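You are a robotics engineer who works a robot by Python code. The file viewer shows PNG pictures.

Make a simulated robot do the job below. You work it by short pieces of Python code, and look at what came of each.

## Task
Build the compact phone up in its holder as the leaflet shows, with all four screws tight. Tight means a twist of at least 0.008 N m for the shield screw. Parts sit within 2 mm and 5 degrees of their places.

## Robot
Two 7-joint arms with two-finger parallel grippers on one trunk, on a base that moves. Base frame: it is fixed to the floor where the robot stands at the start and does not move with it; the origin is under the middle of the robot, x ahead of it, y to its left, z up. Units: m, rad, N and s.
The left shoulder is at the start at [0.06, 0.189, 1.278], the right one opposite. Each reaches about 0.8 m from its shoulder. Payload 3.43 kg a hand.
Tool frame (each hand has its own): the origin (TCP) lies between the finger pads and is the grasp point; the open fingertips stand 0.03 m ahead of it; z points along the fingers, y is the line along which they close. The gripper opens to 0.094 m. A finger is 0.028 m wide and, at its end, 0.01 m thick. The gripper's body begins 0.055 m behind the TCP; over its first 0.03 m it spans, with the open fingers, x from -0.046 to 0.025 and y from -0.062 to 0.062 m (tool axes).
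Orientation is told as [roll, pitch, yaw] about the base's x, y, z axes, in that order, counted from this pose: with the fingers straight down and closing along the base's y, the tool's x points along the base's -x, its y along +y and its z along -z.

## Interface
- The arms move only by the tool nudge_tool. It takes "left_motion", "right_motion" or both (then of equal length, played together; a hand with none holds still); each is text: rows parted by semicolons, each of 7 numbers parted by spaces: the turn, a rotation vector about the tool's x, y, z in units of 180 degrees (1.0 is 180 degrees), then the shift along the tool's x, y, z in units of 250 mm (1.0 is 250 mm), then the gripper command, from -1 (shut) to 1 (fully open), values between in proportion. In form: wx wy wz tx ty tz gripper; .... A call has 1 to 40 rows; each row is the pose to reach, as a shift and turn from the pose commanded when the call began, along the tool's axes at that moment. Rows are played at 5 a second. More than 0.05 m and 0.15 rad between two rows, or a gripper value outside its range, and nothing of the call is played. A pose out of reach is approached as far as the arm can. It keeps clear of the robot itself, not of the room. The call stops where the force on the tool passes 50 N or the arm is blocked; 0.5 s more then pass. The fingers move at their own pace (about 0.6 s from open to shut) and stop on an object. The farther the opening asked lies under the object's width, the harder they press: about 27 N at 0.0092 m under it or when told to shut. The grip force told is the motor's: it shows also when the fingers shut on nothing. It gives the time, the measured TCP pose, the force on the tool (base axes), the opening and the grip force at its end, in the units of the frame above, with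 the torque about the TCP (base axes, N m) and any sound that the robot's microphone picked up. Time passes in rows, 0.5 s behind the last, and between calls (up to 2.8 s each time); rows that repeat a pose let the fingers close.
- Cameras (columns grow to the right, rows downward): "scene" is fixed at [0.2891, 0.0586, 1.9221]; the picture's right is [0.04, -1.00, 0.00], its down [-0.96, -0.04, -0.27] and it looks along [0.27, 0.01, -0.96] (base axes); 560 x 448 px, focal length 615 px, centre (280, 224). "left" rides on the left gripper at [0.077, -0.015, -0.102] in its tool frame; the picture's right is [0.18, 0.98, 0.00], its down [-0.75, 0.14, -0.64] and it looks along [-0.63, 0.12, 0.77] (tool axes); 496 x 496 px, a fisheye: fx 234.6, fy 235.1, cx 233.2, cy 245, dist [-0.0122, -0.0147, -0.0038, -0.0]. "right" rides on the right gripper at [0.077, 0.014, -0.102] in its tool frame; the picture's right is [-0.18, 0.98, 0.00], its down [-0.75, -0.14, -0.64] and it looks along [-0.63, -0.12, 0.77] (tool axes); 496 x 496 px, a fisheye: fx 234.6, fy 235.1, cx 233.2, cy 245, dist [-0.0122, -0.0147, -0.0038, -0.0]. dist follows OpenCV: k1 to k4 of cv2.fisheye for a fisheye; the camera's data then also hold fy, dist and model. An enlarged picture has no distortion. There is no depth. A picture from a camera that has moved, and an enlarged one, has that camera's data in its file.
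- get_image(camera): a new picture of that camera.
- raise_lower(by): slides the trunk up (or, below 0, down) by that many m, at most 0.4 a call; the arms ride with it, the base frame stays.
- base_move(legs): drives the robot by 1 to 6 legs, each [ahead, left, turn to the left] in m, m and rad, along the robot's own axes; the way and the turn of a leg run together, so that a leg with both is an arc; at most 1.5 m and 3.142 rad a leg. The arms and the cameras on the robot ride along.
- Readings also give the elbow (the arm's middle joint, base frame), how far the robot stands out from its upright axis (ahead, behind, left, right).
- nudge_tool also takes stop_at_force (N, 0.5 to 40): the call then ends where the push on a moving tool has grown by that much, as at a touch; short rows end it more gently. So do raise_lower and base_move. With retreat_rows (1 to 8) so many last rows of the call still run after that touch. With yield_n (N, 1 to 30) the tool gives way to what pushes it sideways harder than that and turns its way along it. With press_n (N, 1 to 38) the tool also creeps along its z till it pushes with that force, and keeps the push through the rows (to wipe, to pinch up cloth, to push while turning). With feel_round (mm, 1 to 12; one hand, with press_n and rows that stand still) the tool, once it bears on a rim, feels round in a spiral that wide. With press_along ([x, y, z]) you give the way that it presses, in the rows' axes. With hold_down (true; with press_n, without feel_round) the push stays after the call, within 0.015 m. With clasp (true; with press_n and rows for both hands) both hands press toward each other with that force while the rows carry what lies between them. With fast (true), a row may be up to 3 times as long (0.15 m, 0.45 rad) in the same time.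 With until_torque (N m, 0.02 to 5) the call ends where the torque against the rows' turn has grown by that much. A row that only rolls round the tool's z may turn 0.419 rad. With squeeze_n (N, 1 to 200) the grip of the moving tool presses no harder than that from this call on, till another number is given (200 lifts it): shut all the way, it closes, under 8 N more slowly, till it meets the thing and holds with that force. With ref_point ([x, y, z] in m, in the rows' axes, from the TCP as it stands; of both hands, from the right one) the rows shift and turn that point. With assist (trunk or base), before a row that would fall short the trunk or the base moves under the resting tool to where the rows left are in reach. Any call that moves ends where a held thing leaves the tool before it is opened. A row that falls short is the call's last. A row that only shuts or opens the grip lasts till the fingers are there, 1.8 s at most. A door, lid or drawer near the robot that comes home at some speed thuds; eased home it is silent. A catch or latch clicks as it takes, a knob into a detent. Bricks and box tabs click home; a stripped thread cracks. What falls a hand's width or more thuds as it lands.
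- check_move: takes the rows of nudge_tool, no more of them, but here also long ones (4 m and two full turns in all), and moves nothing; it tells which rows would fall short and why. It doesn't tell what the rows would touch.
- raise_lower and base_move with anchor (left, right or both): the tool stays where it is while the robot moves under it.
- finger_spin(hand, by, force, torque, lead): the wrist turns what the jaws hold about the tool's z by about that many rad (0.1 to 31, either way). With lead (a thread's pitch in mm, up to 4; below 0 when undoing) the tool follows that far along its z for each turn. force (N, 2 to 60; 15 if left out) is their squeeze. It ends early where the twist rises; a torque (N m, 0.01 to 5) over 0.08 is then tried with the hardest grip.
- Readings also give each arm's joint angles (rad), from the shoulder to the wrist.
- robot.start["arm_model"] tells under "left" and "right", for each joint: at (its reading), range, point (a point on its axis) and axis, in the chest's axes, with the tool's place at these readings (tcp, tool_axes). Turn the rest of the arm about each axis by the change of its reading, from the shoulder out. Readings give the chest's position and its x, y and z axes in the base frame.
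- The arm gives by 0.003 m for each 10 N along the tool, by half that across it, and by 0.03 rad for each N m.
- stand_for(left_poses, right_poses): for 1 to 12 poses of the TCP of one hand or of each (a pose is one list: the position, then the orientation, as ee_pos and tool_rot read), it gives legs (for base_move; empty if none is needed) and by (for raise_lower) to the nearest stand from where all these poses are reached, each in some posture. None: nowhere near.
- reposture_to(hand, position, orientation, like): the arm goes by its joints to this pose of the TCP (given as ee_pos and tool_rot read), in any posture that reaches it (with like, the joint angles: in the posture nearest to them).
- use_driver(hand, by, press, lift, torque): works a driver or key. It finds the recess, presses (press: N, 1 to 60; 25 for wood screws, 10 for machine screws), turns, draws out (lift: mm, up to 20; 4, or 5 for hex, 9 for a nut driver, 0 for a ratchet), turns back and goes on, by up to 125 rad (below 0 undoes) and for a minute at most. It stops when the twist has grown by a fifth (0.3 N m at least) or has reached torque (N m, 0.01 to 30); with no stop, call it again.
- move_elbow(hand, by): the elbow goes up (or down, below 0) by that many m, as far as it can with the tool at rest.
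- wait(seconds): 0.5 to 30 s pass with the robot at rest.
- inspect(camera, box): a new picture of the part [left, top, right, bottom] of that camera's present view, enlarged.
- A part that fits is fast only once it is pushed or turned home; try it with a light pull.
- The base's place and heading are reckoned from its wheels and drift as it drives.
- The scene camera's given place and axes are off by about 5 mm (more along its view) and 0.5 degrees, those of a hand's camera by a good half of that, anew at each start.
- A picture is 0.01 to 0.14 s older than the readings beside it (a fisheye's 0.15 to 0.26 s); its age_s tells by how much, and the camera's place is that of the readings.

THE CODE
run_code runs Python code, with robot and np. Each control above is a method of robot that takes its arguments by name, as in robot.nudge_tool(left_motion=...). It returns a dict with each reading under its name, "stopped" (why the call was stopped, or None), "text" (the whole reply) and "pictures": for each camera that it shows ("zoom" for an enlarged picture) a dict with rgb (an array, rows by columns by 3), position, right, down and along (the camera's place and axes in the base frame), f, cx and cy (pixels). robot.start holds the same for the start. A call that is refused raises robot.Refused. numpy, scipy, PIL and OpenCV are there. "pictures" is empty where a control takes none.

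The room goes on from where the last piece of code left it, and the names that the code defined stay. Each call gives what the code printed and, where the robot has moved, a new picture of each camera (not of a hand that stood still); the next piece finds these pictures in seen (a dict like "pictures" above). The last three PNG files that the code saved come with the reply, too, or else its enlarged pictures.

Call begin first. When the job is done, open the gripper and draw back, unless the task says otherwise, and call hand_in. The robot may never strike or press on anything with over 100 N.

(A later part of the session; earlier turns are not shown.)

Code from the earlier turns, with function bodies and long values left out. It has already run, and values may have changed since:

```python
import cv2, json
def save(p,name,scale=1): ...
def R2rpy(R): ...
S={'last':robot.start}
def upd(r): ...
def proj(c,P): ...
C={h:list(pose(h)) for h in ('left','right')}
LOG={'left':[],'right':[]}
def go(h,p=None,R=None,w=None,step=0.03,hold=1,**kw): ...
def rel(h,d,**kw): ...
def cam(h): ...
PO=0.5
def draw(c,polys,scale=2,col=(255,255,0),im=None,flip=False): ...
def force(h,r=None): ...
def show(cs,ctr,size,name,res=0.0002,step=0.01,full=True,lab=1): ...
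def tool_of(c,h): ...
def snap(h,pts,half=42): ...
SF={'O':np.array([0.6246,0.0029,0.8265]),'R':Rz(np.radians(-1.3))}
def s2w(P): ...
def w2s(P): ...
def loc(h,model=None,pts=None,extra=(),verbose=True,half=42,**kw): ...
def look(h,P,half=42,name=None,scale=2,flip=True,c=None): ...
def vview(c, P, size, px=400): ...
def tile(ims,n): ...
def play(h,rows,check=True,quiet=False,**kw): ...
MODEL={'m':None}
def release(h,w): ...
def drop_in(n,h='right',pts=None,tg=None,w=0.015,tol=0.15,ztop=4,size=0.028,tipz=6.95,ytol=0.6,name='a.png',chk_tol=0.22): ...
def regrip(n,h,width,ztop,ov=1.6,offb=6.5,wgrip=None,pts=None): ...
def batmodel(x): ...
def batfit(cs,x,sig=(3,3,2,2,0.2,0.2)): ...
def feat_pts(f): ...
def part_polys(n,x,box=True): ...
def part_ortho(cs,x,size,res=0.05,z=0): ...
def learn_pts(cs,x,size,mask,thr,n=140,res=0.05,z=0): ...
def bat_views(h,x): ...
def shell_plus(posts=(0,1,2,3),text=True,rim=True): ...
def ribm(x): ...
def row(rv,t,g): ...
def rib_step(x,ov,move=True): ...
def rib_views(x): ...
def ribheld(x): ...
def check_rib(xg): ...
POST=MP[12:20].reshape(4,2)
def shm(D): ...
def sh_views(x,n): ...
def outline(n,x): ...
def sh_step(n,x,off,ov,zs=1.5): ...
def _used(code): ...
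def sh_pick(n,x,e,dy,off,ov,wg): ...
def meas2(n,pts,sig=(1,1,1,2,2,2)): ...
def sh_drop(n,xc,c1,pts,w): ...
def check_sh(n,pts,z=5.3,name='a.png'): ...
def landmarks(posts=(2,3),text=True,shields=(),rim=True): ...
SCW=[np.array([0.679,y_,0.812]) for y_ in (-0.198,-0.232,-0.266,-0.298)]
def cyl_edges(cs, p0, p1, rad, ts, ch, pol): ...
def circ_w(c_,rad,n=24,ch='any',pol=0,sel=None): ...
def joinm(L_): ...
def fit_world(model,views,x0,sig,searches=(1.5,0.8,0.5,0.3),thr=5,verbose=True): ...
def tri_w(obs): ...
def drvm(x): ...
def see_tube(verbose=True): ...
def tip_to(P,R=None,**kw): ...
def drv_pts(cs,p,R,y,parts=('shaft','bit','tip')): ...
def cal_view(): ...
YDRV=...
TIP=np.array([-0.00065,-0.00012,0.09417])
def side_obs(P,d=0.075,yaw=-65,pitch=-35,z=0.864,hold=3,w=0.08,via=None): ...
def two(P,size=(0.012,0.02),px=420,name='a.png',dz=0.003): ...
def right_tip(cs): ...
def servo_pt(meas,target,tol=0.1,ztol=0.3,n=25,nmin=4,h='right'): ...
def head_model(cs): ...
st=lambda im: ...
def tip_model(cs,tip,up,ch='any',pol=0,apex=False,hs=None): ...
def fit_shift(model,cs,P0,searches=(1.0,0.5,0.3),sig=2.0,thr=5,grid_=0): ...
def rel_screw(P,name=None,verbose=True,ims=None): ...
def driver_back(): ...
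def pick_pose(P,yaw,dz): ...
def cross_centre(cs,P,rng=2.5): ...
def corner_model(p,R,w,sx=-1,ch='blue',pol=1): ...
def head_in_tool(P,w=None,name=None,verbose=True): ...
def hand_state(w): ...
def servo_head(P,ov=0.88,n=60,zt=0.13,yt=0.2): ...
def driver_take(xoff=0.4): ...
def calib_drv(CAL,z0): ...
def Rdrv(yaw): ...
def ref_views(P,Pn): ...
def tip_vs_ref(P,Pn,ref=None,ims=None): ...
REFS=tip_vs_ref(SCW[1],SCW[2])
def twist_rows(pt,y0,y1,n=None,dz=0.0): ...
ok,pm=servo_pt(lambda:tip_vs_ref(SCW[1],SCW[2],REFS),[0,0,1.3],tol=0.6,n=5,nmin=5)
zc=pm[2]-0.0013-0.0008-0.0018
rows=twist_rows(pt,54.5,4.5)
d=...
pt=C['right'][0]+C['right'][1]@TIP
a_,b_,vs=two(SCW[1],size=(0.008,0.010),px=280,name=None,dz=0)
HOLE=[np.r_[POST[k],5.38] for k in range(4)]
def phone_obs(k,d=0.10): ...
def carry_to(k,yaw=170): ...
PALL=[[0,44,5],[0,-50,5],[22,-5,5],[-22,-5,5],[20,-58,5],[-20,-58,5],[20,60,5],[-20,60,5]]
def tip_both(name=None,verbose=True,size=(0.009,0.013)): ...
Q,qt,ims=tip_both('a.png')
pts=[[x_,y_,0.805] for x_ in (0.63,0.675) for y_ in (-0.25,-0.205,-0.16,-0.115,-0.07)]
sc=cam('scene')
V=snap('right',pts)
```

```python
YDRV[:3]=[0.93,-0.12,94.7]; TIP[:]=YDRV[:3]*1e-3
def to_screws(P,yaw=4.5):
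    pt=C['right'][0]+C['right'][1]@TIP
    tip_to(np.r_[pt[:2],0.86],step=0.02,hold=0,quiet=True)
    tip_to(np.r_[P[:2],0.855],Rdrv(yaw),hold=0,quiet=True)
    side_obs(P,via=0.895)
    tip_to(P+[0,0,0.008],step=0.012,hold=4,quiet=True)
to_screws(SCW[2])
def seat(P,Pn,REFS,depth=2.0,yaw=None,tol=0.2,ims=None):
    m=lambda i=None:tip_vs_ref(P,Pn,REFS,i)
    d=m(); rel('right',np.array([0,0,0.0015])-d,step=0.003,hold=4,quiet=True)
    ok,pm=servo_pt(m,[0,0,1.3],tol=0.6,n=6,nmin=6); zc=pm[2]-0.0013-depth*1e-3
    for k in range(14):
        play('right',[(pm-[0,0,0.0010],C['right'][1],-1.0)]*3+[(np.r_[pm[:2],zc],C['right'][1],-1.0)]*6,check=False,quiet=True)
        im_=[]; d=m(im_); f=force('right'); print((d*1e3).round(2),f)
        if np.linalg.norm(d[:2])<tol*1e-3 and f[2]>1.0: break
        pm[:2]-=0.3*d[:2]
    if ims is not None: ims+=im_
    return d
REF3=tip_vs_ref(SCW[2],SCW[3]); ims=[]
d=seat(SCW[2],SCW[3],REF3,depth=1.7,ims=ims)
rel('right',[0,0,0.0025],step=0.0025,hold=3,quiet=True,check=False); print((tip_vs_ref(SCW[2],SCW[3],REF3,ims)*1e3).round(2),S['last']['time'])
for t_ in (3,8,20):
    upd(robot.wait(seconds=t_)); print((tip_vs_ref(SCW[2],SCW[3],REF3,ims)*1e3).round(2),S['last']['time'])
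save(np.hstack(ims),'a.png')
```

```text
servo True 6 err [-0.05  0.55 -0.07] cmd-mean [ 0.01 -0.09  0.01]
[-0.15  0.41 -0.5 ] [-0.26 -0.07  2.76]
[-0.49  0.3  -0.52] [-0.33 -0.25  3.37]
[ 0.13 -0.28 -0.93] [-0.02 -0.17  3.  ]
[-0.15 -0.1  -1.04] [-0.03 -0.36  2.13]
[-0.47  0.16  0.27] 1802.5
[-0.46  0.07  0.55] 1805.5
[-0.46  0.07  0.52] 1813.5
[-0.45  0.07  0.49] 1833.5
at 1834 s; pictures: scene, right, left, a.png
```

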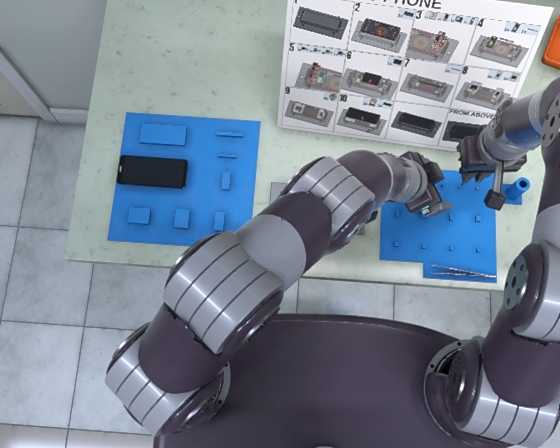

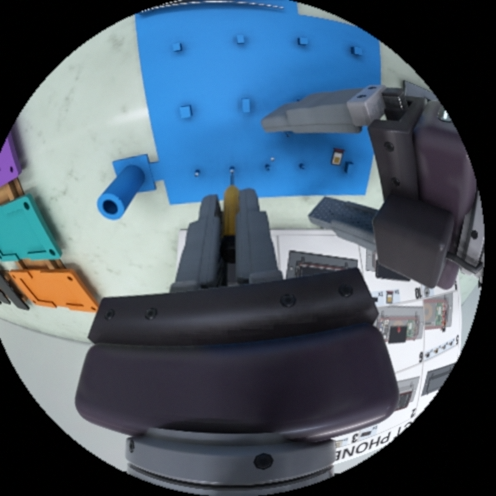

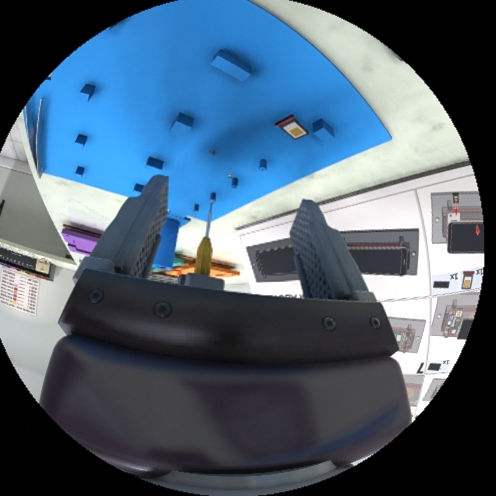

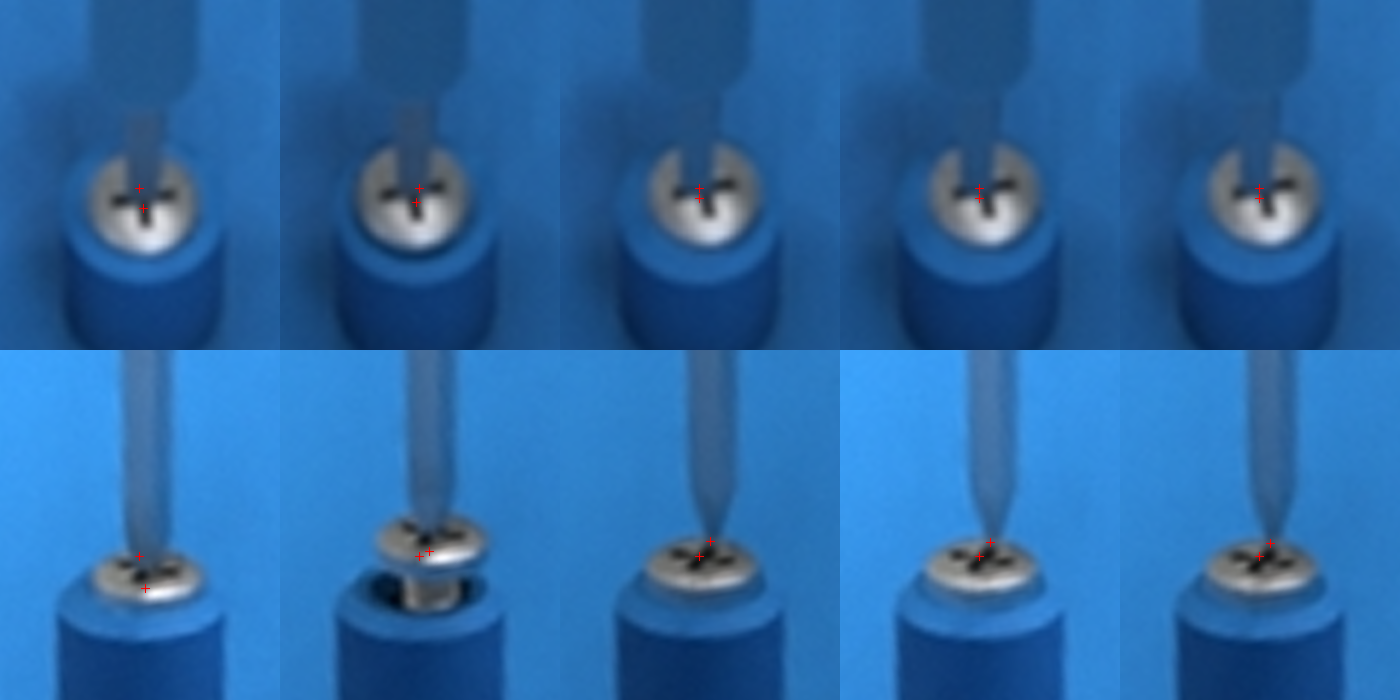

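```python
def cross_angle(cs,P):
    res=0.04; g_=np.arange(-30,31)*res*1e-3; A_,B_=np.meshgrid(g_,g_,indexing='ij'); Q=np.stack([A_,B_,0*A_],-1)+P
    c_=cs[-1]; uv=np.float32(proj(c_,Q)); L_=np.log(cv2.remap(np.float32(c_['rgb']),uv[...,0]-PO,uv[...,1]-PO,cv2.INTER_CUBIC).mean(2).clip(0)+10)
    rr=np.hypot(A_,B_)*1e3; k=(rr>0.45)&(rr<0.9); return np.degrees(np.angle((-(L_[k]-L_[k].mean())*np.exp(4j*np.arctan2(B_,A_)[k])).sum()))/4
rel('right',[0,0,0.008],step=0.004,hold=4,quiet=True)
a_=snap('right',[SCW[2]]); print('cross of screw 3',cross_angle(a_,cross_centre(a_,SCW[2])),'screw 4',cross_angle(a_,cross_centre(a_,SCW[3])))
P2=np.array([0.6702,-0.2268,0.8071])
tip_to(P2+[0,0,0.016],step=0.01,hold=0,quiet=True); tip_to(P2+[0,0,0.009],hold=4,quiet=True)
a_=snap('right',[P2]); s=cross_centre(a_,P2); print(s,cross_angle(a_,s))
d,s1=rel_screw(s,'a.png'); P2=s1.copy()
b_=snap('left',[P2]); save(vview(b_,P2,(0.03,0.02),600),'b.png')
```

```text
cross of screw 3 4.899209483748737 screw 4 -1.3595035057180065
[ 0.6708 -0.2263  0.8071] 4.652029794318733
 tip-head [-1.35  0.09  9.81] res 0.07 F [-1.04 -0.23  3.54]
at 1837 s; pictures: scene, right, a.png, b.png
```

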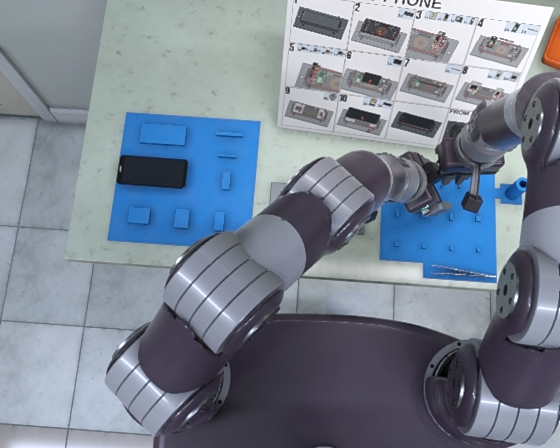

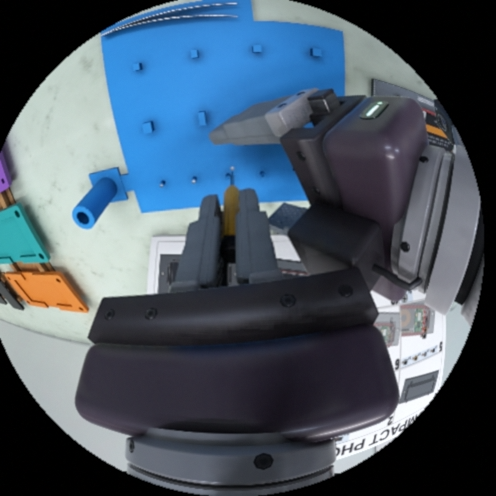

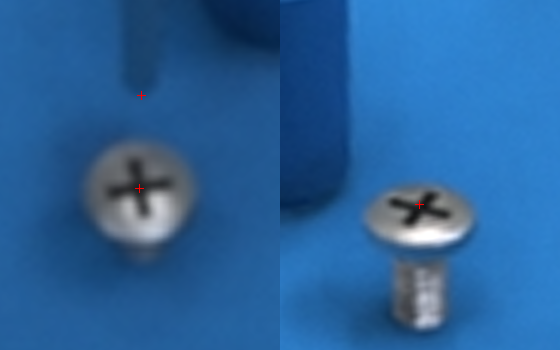

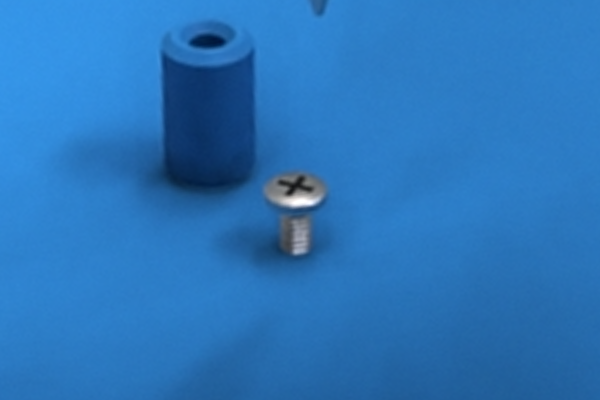

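```python
print('left force',force('left'))
side_obs(P2,d=0.085,z=0.862)
go('right',hold=5,check=False)
d,s1=rel_screw(P2,'a.png'); P2=s1.copy()
p,R=tool_of(snap('right',[P2])[0],'right'); a_=snap('right',[p+R@TIP]); t1,up=right_tip(a_); t1f,v=fit_shift(lambda q:tip_model(a_,q,up),a_,t1,(0.4,0.3),thr=3,sig=0.3); print('tip shift in hand',((t1f-t1)*1e3).round(2))
```

```text
left force [ 0.96  0.14 -3.88]
right at [ 0.6683 -0.2268  0.9108] [ 0.  -1.7  4.5] err [-1.1 -1.1  0.2] [0.  0.1 0.2] F [-0.18, 0.15, -0.1] w 0.0127 gf 27.0
 tip-head [-1.18 -0.5   8.66] res 0.07 F [-0.18  0.15 -0.1 ]
tip shift in hand [-0.1   0.03 -0.05]
at 1840 s; pictures: scene, left, a.png
```

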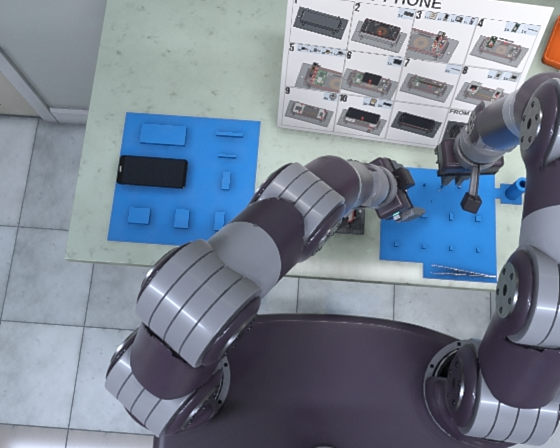

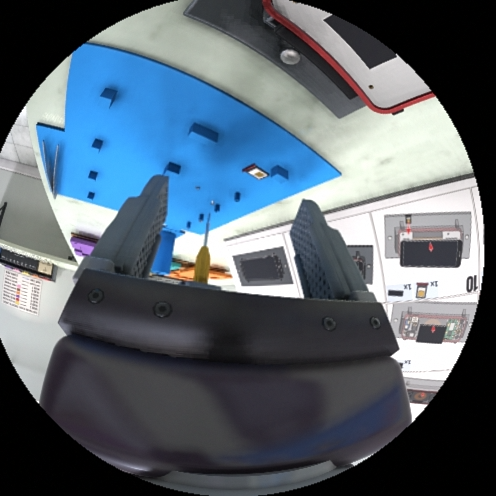

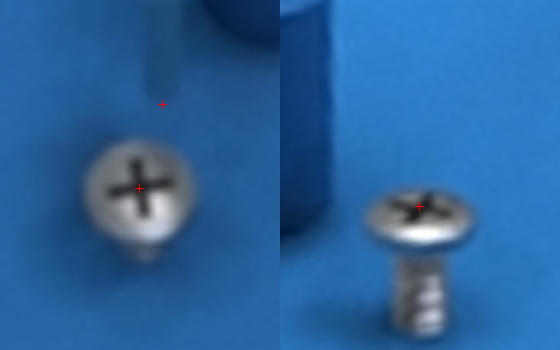

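```python
def trunk(dz,settle=0.5,**kw):
    r=upd(robot.raise_lower(by=float(dz),**kw))
    for h in ('left','right'): C[h][0]=C[h][0]+[0,0,dz]; LOG[h]=[(l[0]+[0,0,dz],l[1],l[2]+[0,0,dz],l[3]) for l in LOG[h]]
    if r['stopped']: print('stopped',r['stopped'])
    if settle: r=upd(robot.wait(seconds=settle))
    return r
d0,_=rel_screw(P2)
for dz in (-0.001,-0.002,-0.0005,0.002,0.0015):
    t0=S['last']['time']; r=trunk(dz); d,_=rel_screw(P2,verbose=False); print(dz,((d-d0)*1e3).round(2),r['chest position'],round(r['time']-t0,1)); d0=d
save(np.zeros((8,8,3),np.uint8),'a.png')
```

```text
tip-head [-1.2  -0.48  8.71] res 0.09 F [-0.18  0.15 -0.1 ]
-0.001 [-0.03  0.17 -1.13] [0.2434, -0.0008, 1.2001] 1.0
-0.002 [-0.14  0.2  -2.12] [0.2425, -0.0017, 1.1985] 1.3
-0.0005 [-0.02 -0.01 -0.02] [0.2424, -0.0017, 1.1985] 1.2
0.002 [-0.07 -0.85  1.87] [0.2424, -0.0017, 1.1985] 1.1
0.0015 [0.21 0.19 1.22] [0.2424, -0.0017, 1.1985] 1.2
at 1846 s; pictures: scene, a.png
```

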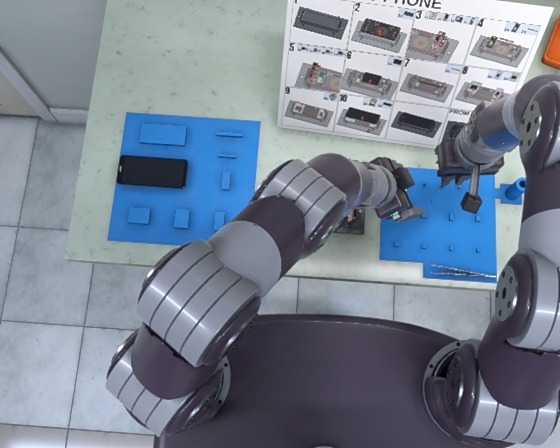

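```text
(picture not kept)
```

```python
tip_to(P2+[0,0,0.016],hold=0,quiet=True); tip_to(SCW[2]+[0,0,0.010],hold=0,quiet=True)
side_obs(SCW[2],d=0.08); tip_to(SCW[2]+[0,0,0.008],hold=4,quiet=True)
REF3=tip_vs_ref(SCW[2],SCW[3])
def watch(P,T=30,dt=0.5,name='a.png'):
    t0=S['last']['time']; ims=[]; out=[]
    while True:
        b_=snap('left',[P]); v=vview(b_,P+[0,0,0.0025],(0.005,0.011),100); ims.append(v['rgb'])
        im=np.float32(v['rgb']); m=(im[...,0]>0.75*im[...,2]); wd=m.sum(1); top=np.argmax(wd>46) if (wd>46).any() else -1
        out.append((round(S['last']['time']-t0,1),round(float(top)*0.05,2)))
        if S['last']['time']-t0>T or (len(out)>1 and out[-1][1]>out[0][1]+1.5): break
        upd(robot.wait(seconds=dt if len(out)<8 else 2*dt if len(out)<12 else 6*dt))
    print(out); return ims
ims=[]
d=seat(SCW[2],SCW[3],REF3,depth=2.4,tol=0.3)
rel('right',[0,0,0.0065],step=0.004,hold=0,quiet=True,check=False); ims=watch(SCW[2])
save(np.hstack(ims[-14:]),'a.png')
```

```text
servo False 6 err [-0.09 -0.07  0.88] cmd-mean [ 0.02  0.01 -0.15]
[ 0.09  0.02 -0.89] [-0.79 -0.19  5.18]
[(0.0, -0.05), (0.6, 4.95)]
at 1862 s; pictures: scene, right, left, a.png
```

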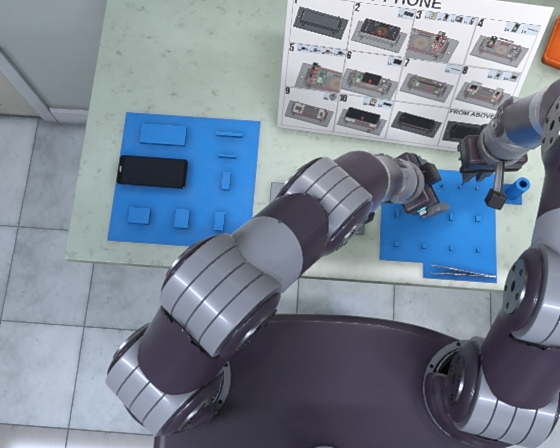

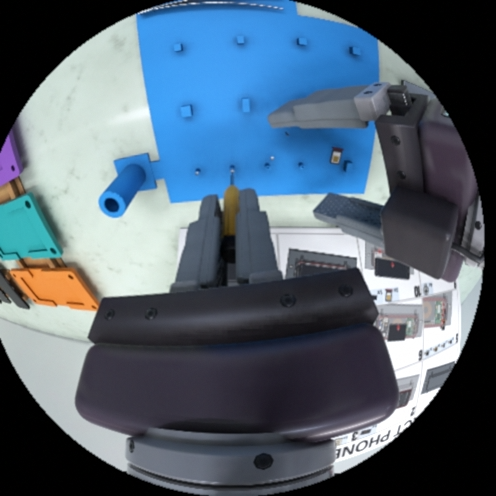

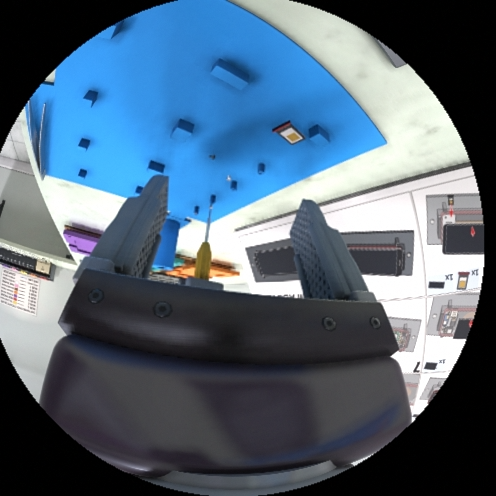

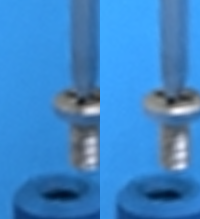

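```python
def watch(P,T=30,dts=(0.5,0.5,1,1,2,2,3,5,5,10)):
    t0=S['last']['time']; ims=[]; out=[]
    for dt in (0,)+tuple(dts):
        if dt: upd(robot.wait(seconds=dt))
        b_=snap('left',[P]); v=vview(b_,P+[0,0,0.0025],(0.007,0.011),140); ims.append(v['rgb']); out.append(round(S['last']['time']-t0,1))
    print(t0,out); return ims
ims=watch(SCW[2]); save(np.hstack(ims),'a.png')
```

```text
1862.0 [0.0, 0.5, 1.0, 2.0, 3.0, 5.0, 7.0, 10.0, 15.0, 20.0, 30.0]
at 1892 s; pictures: scene, a.png
```

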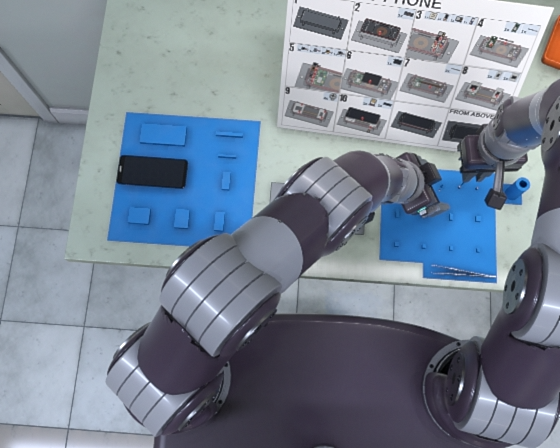

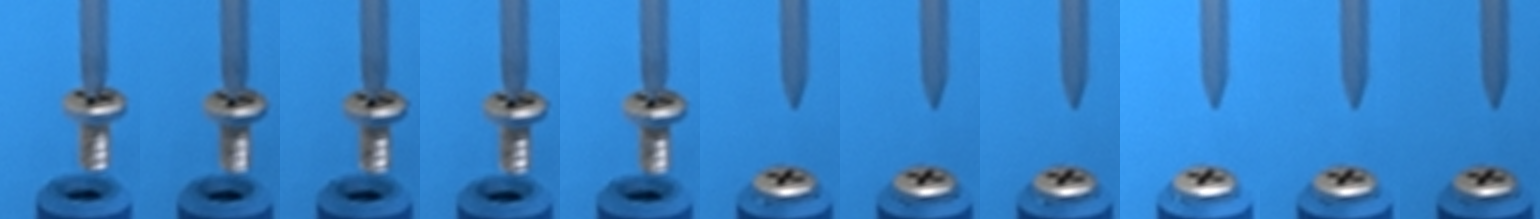

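```python
rel('right',[0,0,0.004],hold=4,quiet=True)
REF3=tip_vs_ref(SCW[2],SCW[3]); a_=snap('right',[SCW[2]]); print(cross_angle(a_,cross_centre(a_,SCW[2])))
d=seat(SCW[2],SCW[3],REF3,depth=2.0,tol=0.3)
r=rel('right',[0,0,-0.002],step=0.001,hold=3,check=False); print(r['time'])
p0=C['right'][0].copy(); R=C['right'][1]
rows=[(p0+[0,0,z_*1e-3],R,-1.0) for z_ in (4,10,20,30,33,28,18,11,8.3)]
r=play('right',rows,check=False,quiet=True); print(r['time'])
ims=watch(SCW[2],dts=(0.5,1,1,1,1,1,1,2,3,5)); save(np.hstack(ims),'a.png')
```

```text
4.769034176685844
servo False 6 err [ 0.04 -0.1  -0.42] cmd-mean [-0.01  0.02  0.07]
[-0.06 -0.26 -0.84] [-0.32 -0.18  3.41]
right at [ 0.6763 -0.2643  0.9028] [ 0.  -1.7  4.5] err [ 0.  -1.2  2.1] [-0.   0.2  0.1] F [-0.61, -0.52, 7.8] w 0.0127 gf 26.4
1904.8
1906.9
1906.9 [0.0, 0.5, 1.5, 2.5, 3.5, 4.5, 5.5, 6.5, 8.5, 11.5, 16.5]
at 1923 s; pictures: scene, a.png
```

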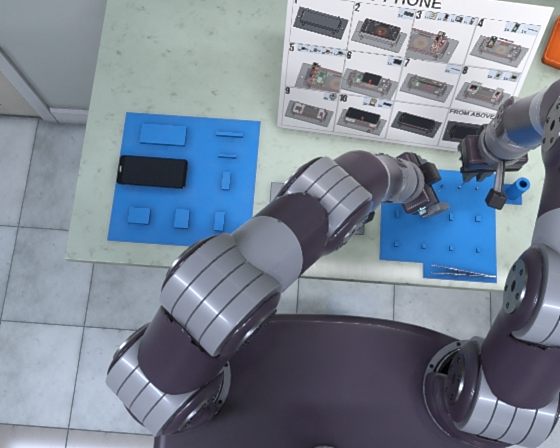

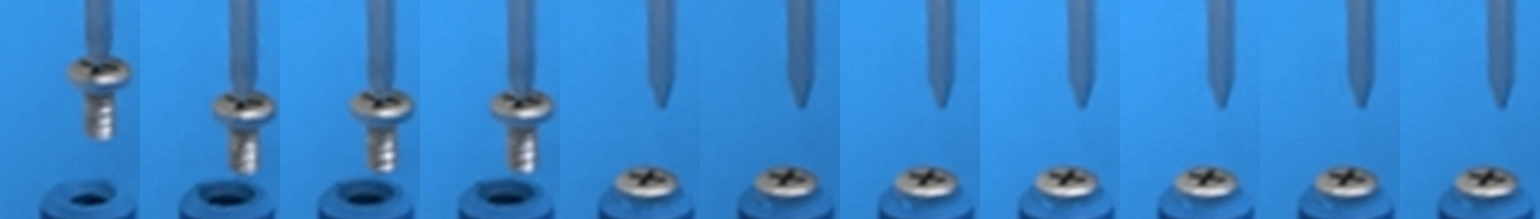

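```python
def hop_rows(p0,p1,R,zc,touch=0.0008,via=None):
    # p0,p1: commanded TCP at start (pressed) and at first touch; zc: cruise TCP height
    L=np.linalg.norm((p1-p0)[:2]); n=int(np.clip(np.ceil(L/0.027),3,11)); o=[p0+[0,0,0.005],p0+[0,0,0.014]]
    for i in range(1,n+1):
        s_=0.5-0.5*np.cos(np.pi*i/n); q=p0+(p1-p0)*s_
        if via is not None: q=q+np.r_[via,0]*np.sin(np.pi*s_)
        q[2]=min(zc,p0[2]+0.014+0.010*i); o.append(q)
    o+=[p1+[0,0,z_] for z_ in (0.005,0.0025,0.001,-touch)]
    return [(q,R,-1.0) for q in o]
def tip_shell():
    c1=loc('right',MODEL['m'],pts=PALL,verbose=False); return w2s(right_tip(c1)[0])
RH=Rdrv(4.5); ZEND=2.55
SEAT3=C['right'][0].copy(); SEAT3[2]=0.9048
rel('right',[0,0,0.004],hold=0,quiet=True)
phone_obs(2)
LAND={}
def rehearse(k,p0,R=None,n=2,via=None,zc=0.940):
    R=RH if R is None else R
    tgt=HOLE[k]+[0,0,ZEND]; p1=LAND.get(k,s2w(tgt)-R@TIP); got=[]
    for i in range(n):
        go('right',p0+[0,0,0.035],R,hold=0,quiet=True); go('right',p0+[0,0,0.005],step=0.012,hold=2,quiet=True)
        rows=hop_rows(p0,p1,R,zc,0,via)[1:]; t0=S['last']['time']; r=play('right',rows,quiet=True); dt=r['time']-t0
        go('right',hold=3,quiet=True,check=False); e=tgt-tip_shell(); print('rows',len(rows),'time %.1f'%dt,'err',e.round(2),r['chest position']); got.append(C['right'][0]+SF['R']@e*1e-3)
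        for j in range(3):
            pm=np.mean(got,0); play('right',[(pm+[0,0,0.0015],R,-1.0)]*2+[(pm,R,-1.0)]*5,check=False,quiet=True); e=tgt-tip_shell(); got.append(C['right'][0]+SF['R']@e*1e-3); print('   ',e.round(2))
        p1=np.mean(got,0); rel('right',[0,0,0.012],hold=0,quiet=True)
    LAND[k]=p1; print('LAND',p1,'sd',(np.std(got,0)*1e3).round(2))
rehearse(2,SEAT3)
save(np.zeros((8,8,3),np.uint8),'a.png')
```

```text
rows 13 time 3.3 err [ 1.19 -1.14  0.1 ] [0.2432, -0.0001, 1.2078]
    [0.1  0.4  0.32]
    [ 0.3  -0.12  0.28]
    [ 0.5  -0.23  0.39]
rows 13 time 2.9 err [-0.09  0.1  -0.51] [0.2446, 0.001, 1.2086]
    [ 0.14 -0.24  0.12]
    [0.08 0.14 0.15]
    [0.31 0.17 0.1 ]
LAND [ 0.6377 -0.0578  0.9294] sd [0.21 0.17 0.24]
at 1952 s; pictures: scene, right, left, a.png
```

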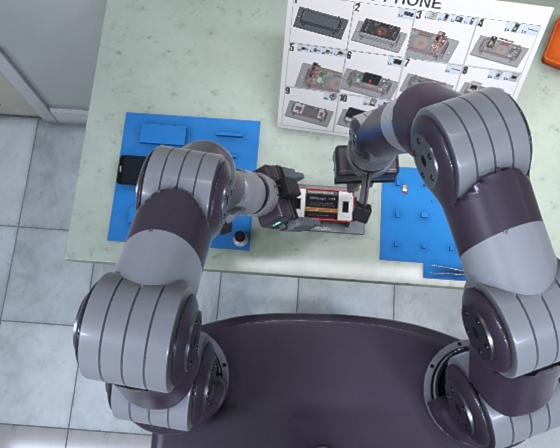

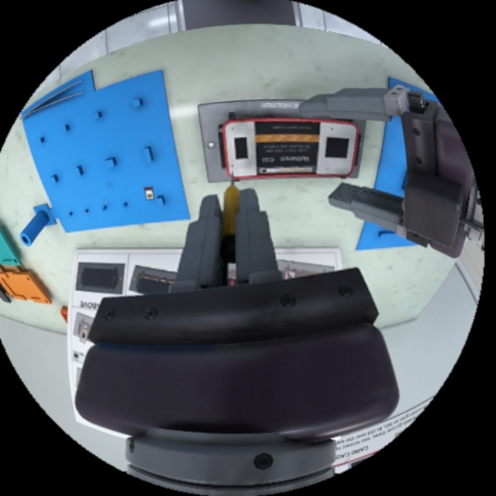

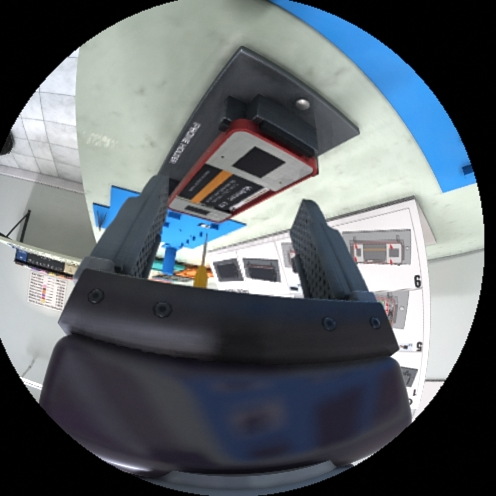

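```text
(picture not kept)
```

```python
def tip_off(P,Pn,ref,gap,ims=None):
    # right camera only: tip minus the head's first place, the height of the tip over the head being given
    a_=snap('right',[(P+Pn)/2]); t1,up=right_tip(a_); s1=cross_centre(a_,Pn)+ref; v=t1-a_[0]['position']; v/=np.linalg.norm(v)
    q=t1+v*(s1[2]+gap-t1[2])/v[2]
    if ims is not None: ims.append(np.array(draw(vview(a_,s1+[0,0,0.001],(0.008,0.010),280),[[s1],[t1]],1,(255,0,0))))
    return q-s1
def seat1(P,Pn,ztop_cmd,xy,yaw,tol=0.3,ims=None):
    R=Rdrv(yaw); go('right',np.r_[xy,ztop_cmd+0.03],R,hold=0,quiet=True); go('right',np.r_[xy,ztop_cmd+0.007],step=0.01,hold=4,quiet=True)
    a_=snap('right',[(P+Pn)/2]); s=cross_centre(a_,P); ref=s-cross_centre(a_,Pn); print('cross angle',cross_angle(a_,s)); got=[]; pm=np.r_[xy,ztop_cmd+0.0013]
    for k in range(5):
        play('right',[(pm+[0,0,0.0013],R,-1.0)]*2+[(pm,R,-1.0)]*5,check=False,quiet=True); d=tip_off(P,Pn,ref,0.0013); got.append(C['right'][0][:2]-d[:2]); pm[:2]=np.mean(got,0)
    for k in range(10):
        play('right',[(pm-[0,0,0.001],R,-1.0)]*3+[(np.r_[pm[:2],ztop_cmd-0.0024],R,-1.0)]*6,check=False,quiet=True)
        im_=[]; d=tip_off(P,Pn,ref,-0.00095,im_); f=force('right'); print((d*1e3).round(2),f)
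        if np.linalg.norm(d[:2])<tol*1e-3 and f[2]>1.5: break
        pm[:2]-=0.3*d[:2]
    if ims is not None: ims+=im_
    return np.linalg.norm(d[:2])<tol*1e-3
def look_hole(k,ims=None,verbose=True):
    H=s2w(HOLE[k]); c1=loc('right',MODEL['m'],pts=PALL,extra=[H],verbose=False); c2=loc('left',MODEL['m'],pts=PALL,extra=[H+[0,0,0.012]],verbose=False)
    t1,up=right_tip(c1); t2,_=fit_shift(lambda q:tip_model(c2[-1:],q,up),c2[-1:],t1,(0.5,0.4,0.3),grid_=1.0)
    Q,res=tri_w([(c1[0],t1),(c2[0],t2)]); e=w2s(Q)-HOLE[k]
    if verbose: print('tip-hole',e.round(2),'right only',(w2s(t1)-HOLE[k]).round(2),'F',force('right'))
    if ims is not None: ims.append(np.vstack([np.array(draw(vview(cs[-1:],H+[0,0,0.002],(0.008,0.008),280),[[H],[Q]],1,(255,0,0))) for cs in (c1,c2)]))
    return e
ims=[]; im0=[]
ok=seat1(SCW[2],SCW[3],0.9072,SEAT3[:2],4.5,ims=im0)
if ok:
    rel('right',[0,0,-0.0012],hold=3,check=False)
    p0=C['right'][0].copy(); t0=S['last']['time']
    rows=hop_rows(p0,LAND[2],RH,0.940,0.0008); r=play('right',rows+[rows[-1]]*2,check=False); print(r['time']-t0)
    e=look_hole(2,ims)
save(np.hstack([np.vstack([im0[0],np.zeros((210,280,3),np.uint8)])]+ims),'a.png',1.5)
```

```text
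cross angle 4.6848599227014125
[ 0.19 -0.58 -0.95] [-0.4   0.63  3.05]
[-0.08 -0.37 -0.95] [-0.29  0.01  2.4 ]
[-0.26 -0.51 -0.95] [ 0.08 -0.96  2.59]
[-0.08 -0.23 -0.95] [-0.29  0.33  2.34]
right at [ 0.6764 -0.2639  0.9036] [ 0.  -1.7  4.5] err [-0.5 -0.9  1.6] [-0.2  0.2  0.3] F [-0.8, -1.09, 5.44] w 0.0127 gf 27.0
right at [ 0.6377 -0.0578  0.9286] [ 0.  -1.7  4.5] err [-0.7  1.2  0.5] [-0.1  0.2  0.3] F [0.51, 0.22, -0.12] w 0.0127 gf 26.6
3.2999999999999545
tip-hole [-0.19 -0.29  1.97] right only [-0.16 -0.29  1.89] F [ 0.51  0.22 -0.12]
at 1975 s; pictures: scene, right, a.png
```

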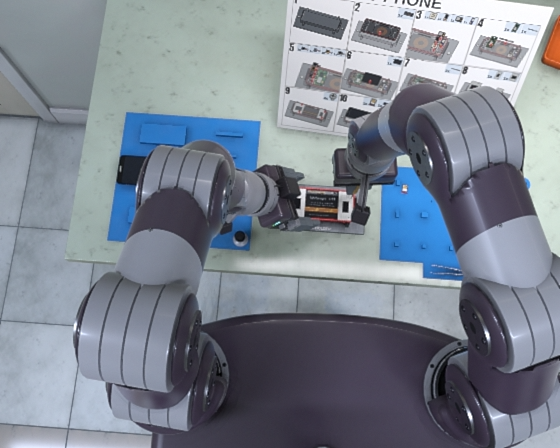

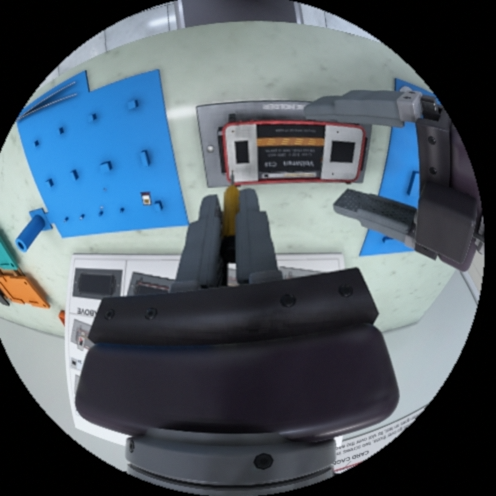

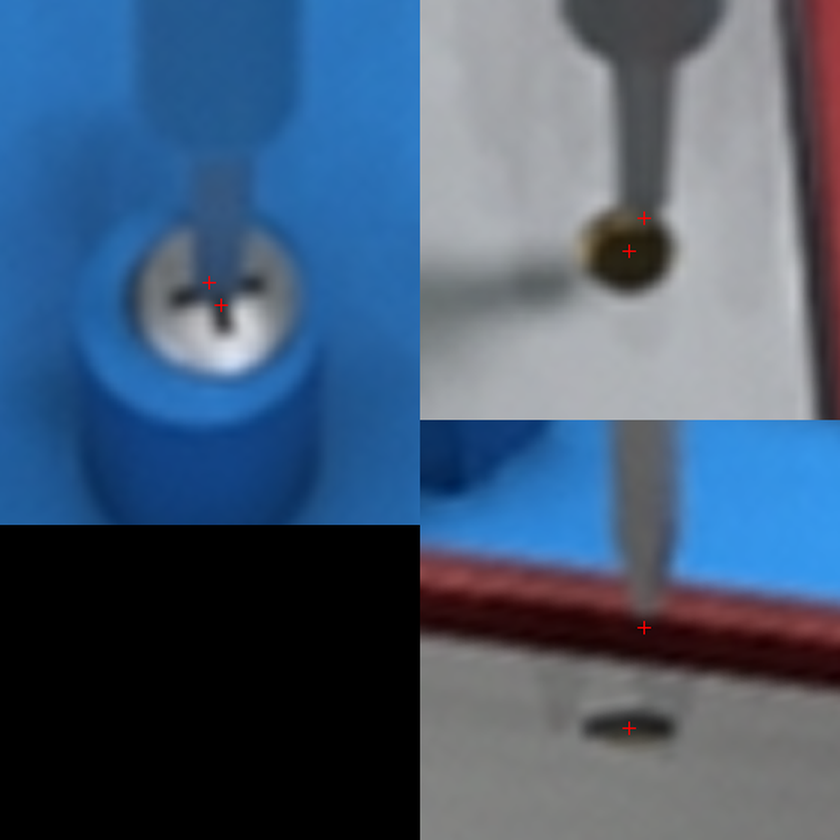

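```python
def survey_mat(name='a.png'):
    pts=[[x_,y_,0.805] for x_ in (0.63,0.675) for y_ in (-0.295,-0.25,-0.205,-0.16,-0.115,-0.07)]
    V=snap('right',pts); show(V,[0.655,-0.19,0.8035],np.array([0.10,0.26]),name,res=0.00016,full=False); return V
rel('right',[0,0,0.02],hold=0,quiet=True); tip_to(np.array([0.665,-0.17,0.875]),hold=4,quiet=True)
V=survey_mat()
```

```text
at 1978 s; pictures: scene, right, a.png
```

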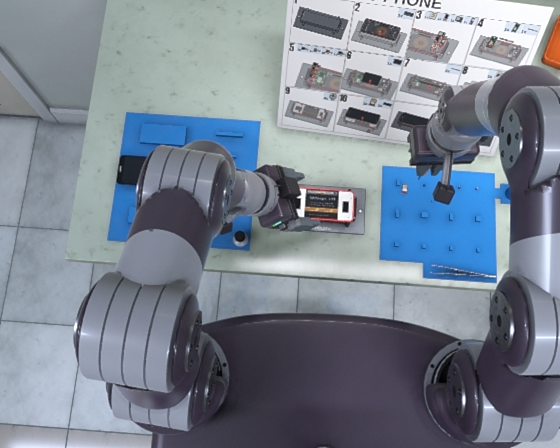

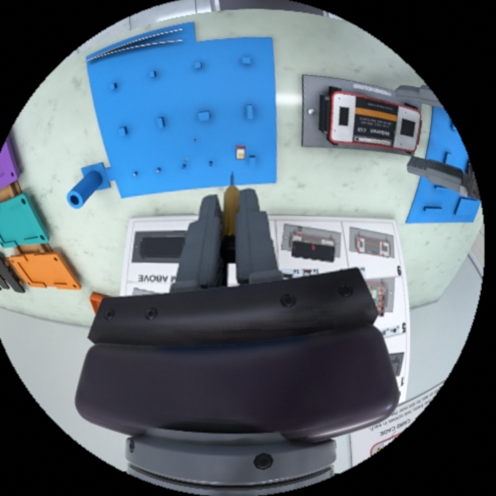

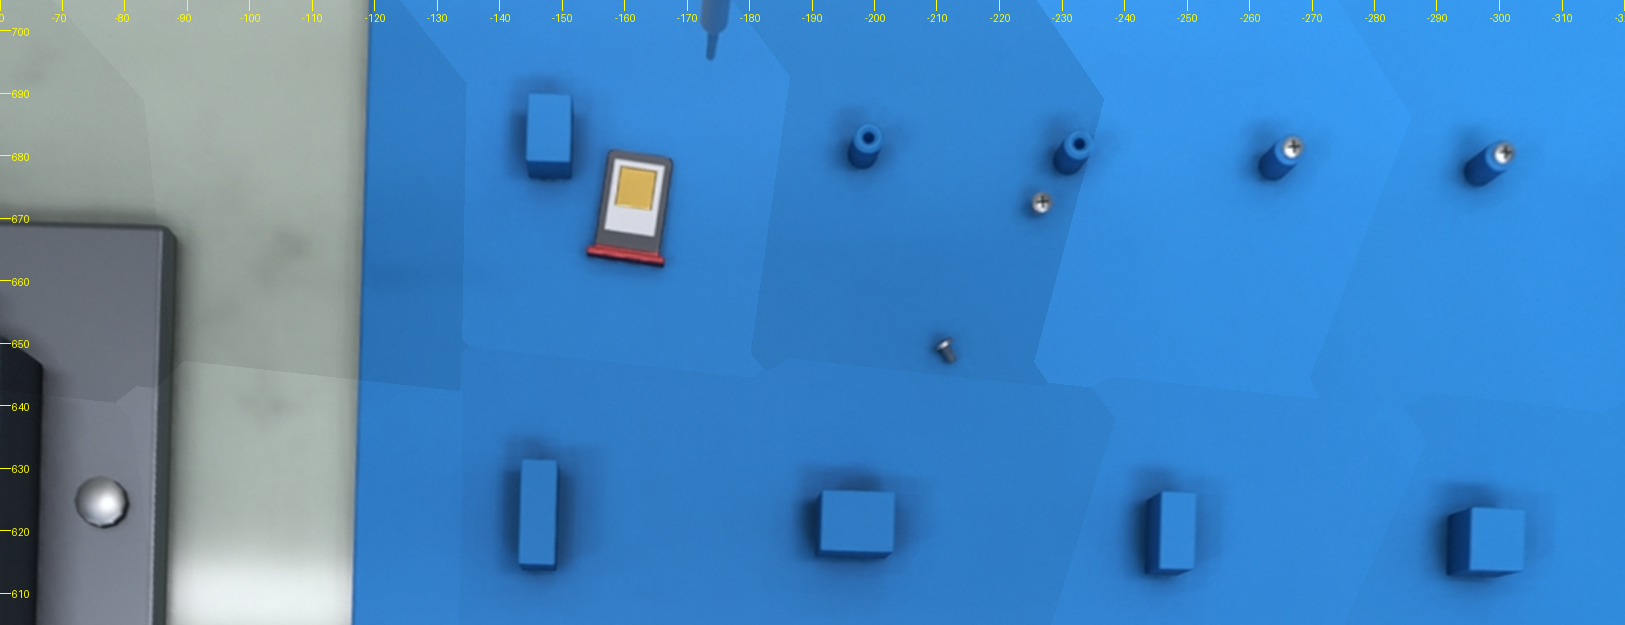

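```python
def stand_centre(cs,P):
    # P: rough place of a seated screw's top; returns that place for a screw centred in the stand
    cd=cs[0]['position']-P; cd[2]=0; cd/=np.linalg.norm(cd)
    def m(Q): return joinm([circ_w(Q-[0,0,0.00125],2.36e-3,48,'lum',-1,lambda N:N@cd>0.35),cyl_edges(cs,Q-[0,0,0.007],Q-[0,0,0.003],2.38e-3,np.linspace(0,1,8),'lum',1)])
    Q,v=fit_shift(m,cs,P,(0.4,0.3),grid_=1.5,thr=2); return Q+v*(P[2]-Q[2])/v[2]
def tip_off(P,gap,ims=None):
    a_=snap('right',[P]); t1,up=right_tip(a_); s1=stand_centre(a_,P); v=t1-a_[0]['position']; v/=np.linalg.norm(v)
    q=t1+v*(s1[2]+gap-t1[2])/v[2]
    if ims is not None: ims.append(np.array(draw(vview(a_,s1+[0,0,0.0],(0.008,0.008),280),[[s1],[t1]]+[circ_w(s1-[0,0,0.00125],2.36e-3,32)[0]],1,(255,0,0))))
    return q-s1
def seat1(P,ztop_cmd,xy,yaw,tol=0.2,ims=None,hover=True):
    R=Rdrv(yaw); pm=np.r_[xy,ztop_cmd+0.0013]
    if hover:
        go('right',np.r_[xy,ztop_cmd+0.03],R,hold=0,quiet=True); go('right',np.r_[xy,ztop_cmd+0.007],step=0.01,hold=4,quiet=True)
        a_=snap('right',[P]); s=cross_centre(a_,P); print('cross angle',cross_angle(a_,s),'head off stand',((s-stand_centre(a_,s))*1e3).round(2)); got=[]; P[:2]=s[:2]
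        for k in range(5):
            play('right',[(pm+[0,0,0.0013],R,-1.0)]*2+[(pm,R,-1.0)]*5,check=False,quiet=True); d=tip_off(P,0.0013); got.append(C['right'][0][:2]-d[:2]); pm[:2]=np.mean(got,0)
    for k in range(16):
        play('right',[(pm-[0,0,0.001],R,-1.0)]*3+[(np.r_[pm[:2],ztop_cmd-0.003],R,-1.0)]*6,check=False,quiet=True)
        im_=[]; d=tip_off(P,-0.00095,im_); f=force('right'); print((d*1e3).round(2),f)
        if np.linalg.norm(d[:2])<tol*1e-3 and f[2]>2: break
        pm[:2]-=0.25*d[:2]
    if ims is not None: ims+=im_
    return np.linalg.norm(d[:2])<tol*1e-3,pm[:2]
ims=[]; im0=[]
ok,xy3=seat1(SCW[2],0.9072,SEAT3[:2],4.5,ims=im0)
if ok:
    p0=C['right'][0].copy(); t0=S['last']['time']
    rows=hop_rows(p0,LAND[2],RH,0.940,0.0008); r=play('right',rows+[rows[-1]]*2,check=False); print(r['time']-t0)
    e=look_hole(2,ims)
save(np.hstack([np.vstack([im0[0],0*im0[0]])]+ims),'a.png',1.5)
```

```text
cross angle 4.248577346098535 head off stand [ 0.02 -0.02  0.  ]
[-0.72  0.13 -0.95] [ 0.04 -0.47  0.47]
[-0.81  0.3  -0.95] [-0.04  0.05 -0.06]
[-0.26  0.01 -0.95] [-0.14 -0.26 -0.16]
[-0.6  -0.19 -0.95] [-0.12  0.   -0.1 ]
[-0.4  -0.37 -0.95] [0.04 0.6  0.01]
[-0.04 -0.05 -0.95] [-0.78  0.33  0.46]
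[-0.23  0.31 -0.95] [-0.9  -0.55  0.04]
[ 1.57  0.82 -0.95] [-0.69 -0.01  4.04]
[ 1.08  0.74 -0.95] [-0.58  0.03  3.5 ]
[-0.1   0.42 -0.95] [-0.14 -0.57 -0.13]
[-0.35  0.41 -0.95] [-0.09 -0.28 -0.02]
[-0.47  0.12 -0.95] [ 0.31 -0.19 -0.47]
[-0.57 -0.14 -0.95] [-0.21  0.12 -0.19]
[ 0.11  0.27 -0.95] [-0.37 -0.26  0.03]
[-0.11 -0.35 -0.95] [-0.2   0.19 -0.1 ]
[-0.21 -0.21 -0.95] [ 0.09 -0.15 -0.35]
at 2019 s; pictures: scene, right, a.png
```

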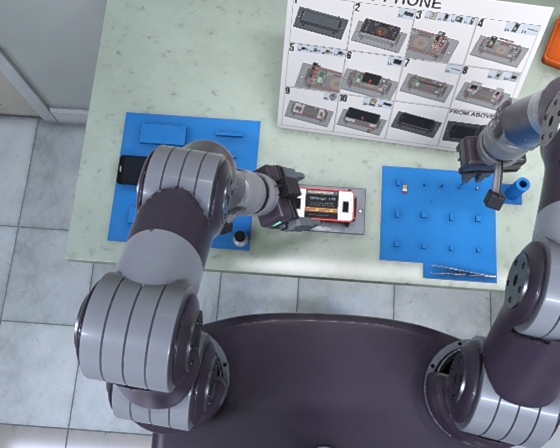

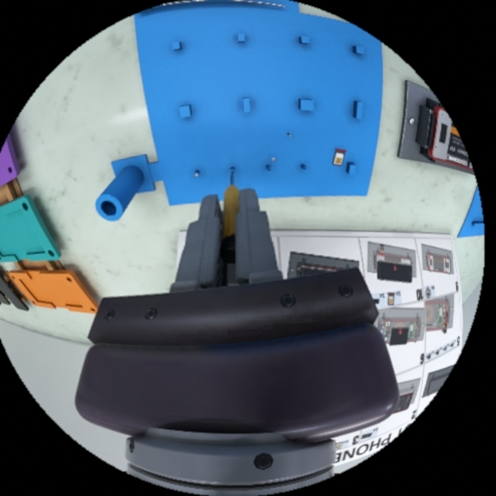

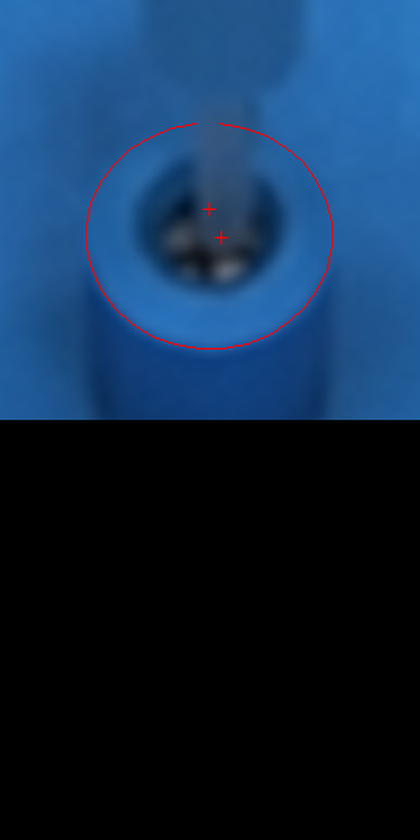

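```python
ims=[]
for dz in (0.002,0.003,0.004):
    rel('right',[0,0,dz],step=0.001,hold=4,quiet=True,check=False); a_=snap('right',[SCW[2]]); ims.append(vview(a_,SCW[2],(0.008,0.010),400)['rgb']); print(force('right'))
save(np.hstack(ims),'a.png')
```

```text
[0.14 0.09 0.03]
[ 0.25 -0.17  0.  ]
[-0.05 -0.14 -0.37]
at 2024 s; pictures: scene, right, a.png
```

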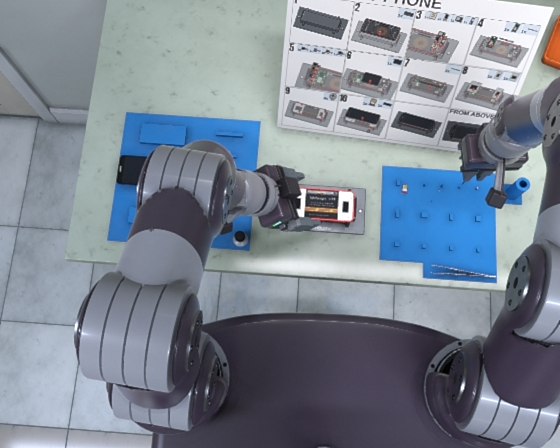

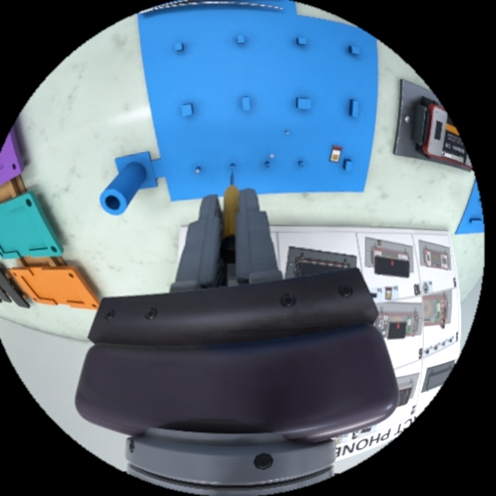

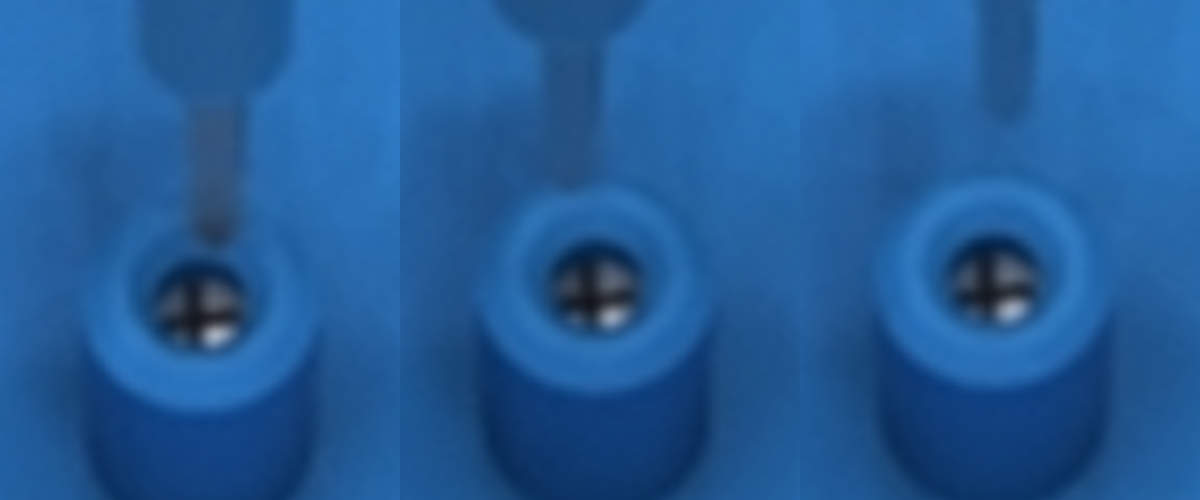

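```python
obs=[]; ims=[]
pt=C['right'][0]+C['right'][1]@TIP; pt[:2]=SEAT3[:2]+(RH@TIP)[:2]
for yw in (4.5,-85.5,94.5):
    tip_to(pt,Rdrv(yw),hold=4,quiet=True); a_=snap('right',[SCW[2]]); s=stand_centre(a_,SCW[2]); v=vview(a_,s-[0,0,0.00125],(0.006,0.006),400); obs.append((a_,s,v))
    ims.append(np.array(draw(v,[[s-[0,0,z_*1e-3]] for z_ in (1,2,3)],1,(255,0,0))))
    print(yw,(tip_off(SCW[2],0.0062)*1e3).round(2))
save(np.hstack(ims),'a.png')
```

```text
4.5 [0.25 0.28 6.2 ]
-85.5 [0.8  0.72 6.2 ]
Traceback (most recent call last):
  File "code194", line 4, in <module>
    tip_to(pt,Rdrv(yw),hold=4,quiet=True); a_=snap('right',[SCW[2]]); s=stand_centre(a_,SCW[2]); v=vview(a_,s-[0,0,0.00125],(0.006,0.006),400); obs.append((a_,s,v))
    ~~~~~~^^^^^^^^^^^^^^^^^^^^^^^^^^^^^^^
  File "code149", line 6, in tip_to
    return go('right',np.array(P)-R@TIP,R,**kw)
  File "code14", line 37, in go
    return play(h,path_rows(h,[(p,R,None if w is None else gcmd(w))],step=step,hold=hold),**kw)
  File "code41", line 7, in play
    if 'every row is in reach' not in t: raise RuntimeError(t)
                                         ^^^^^^^^^^^^^^^^^^^^^
RuntimeError: right hand would fall short: row 32, 33, 34, 35, 36 (row 32: joint 7 at its end (1 is at the shoulder); short by 0.0 m and 1.414 rad; another posture of the arm reaches the last pose; with assist the robot looks for a place from which the rows are in reach)
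at 2029 s; pictures: scene, right, 7321_zoom.png, 7325_zoom.png, 7327_zoom.png
```

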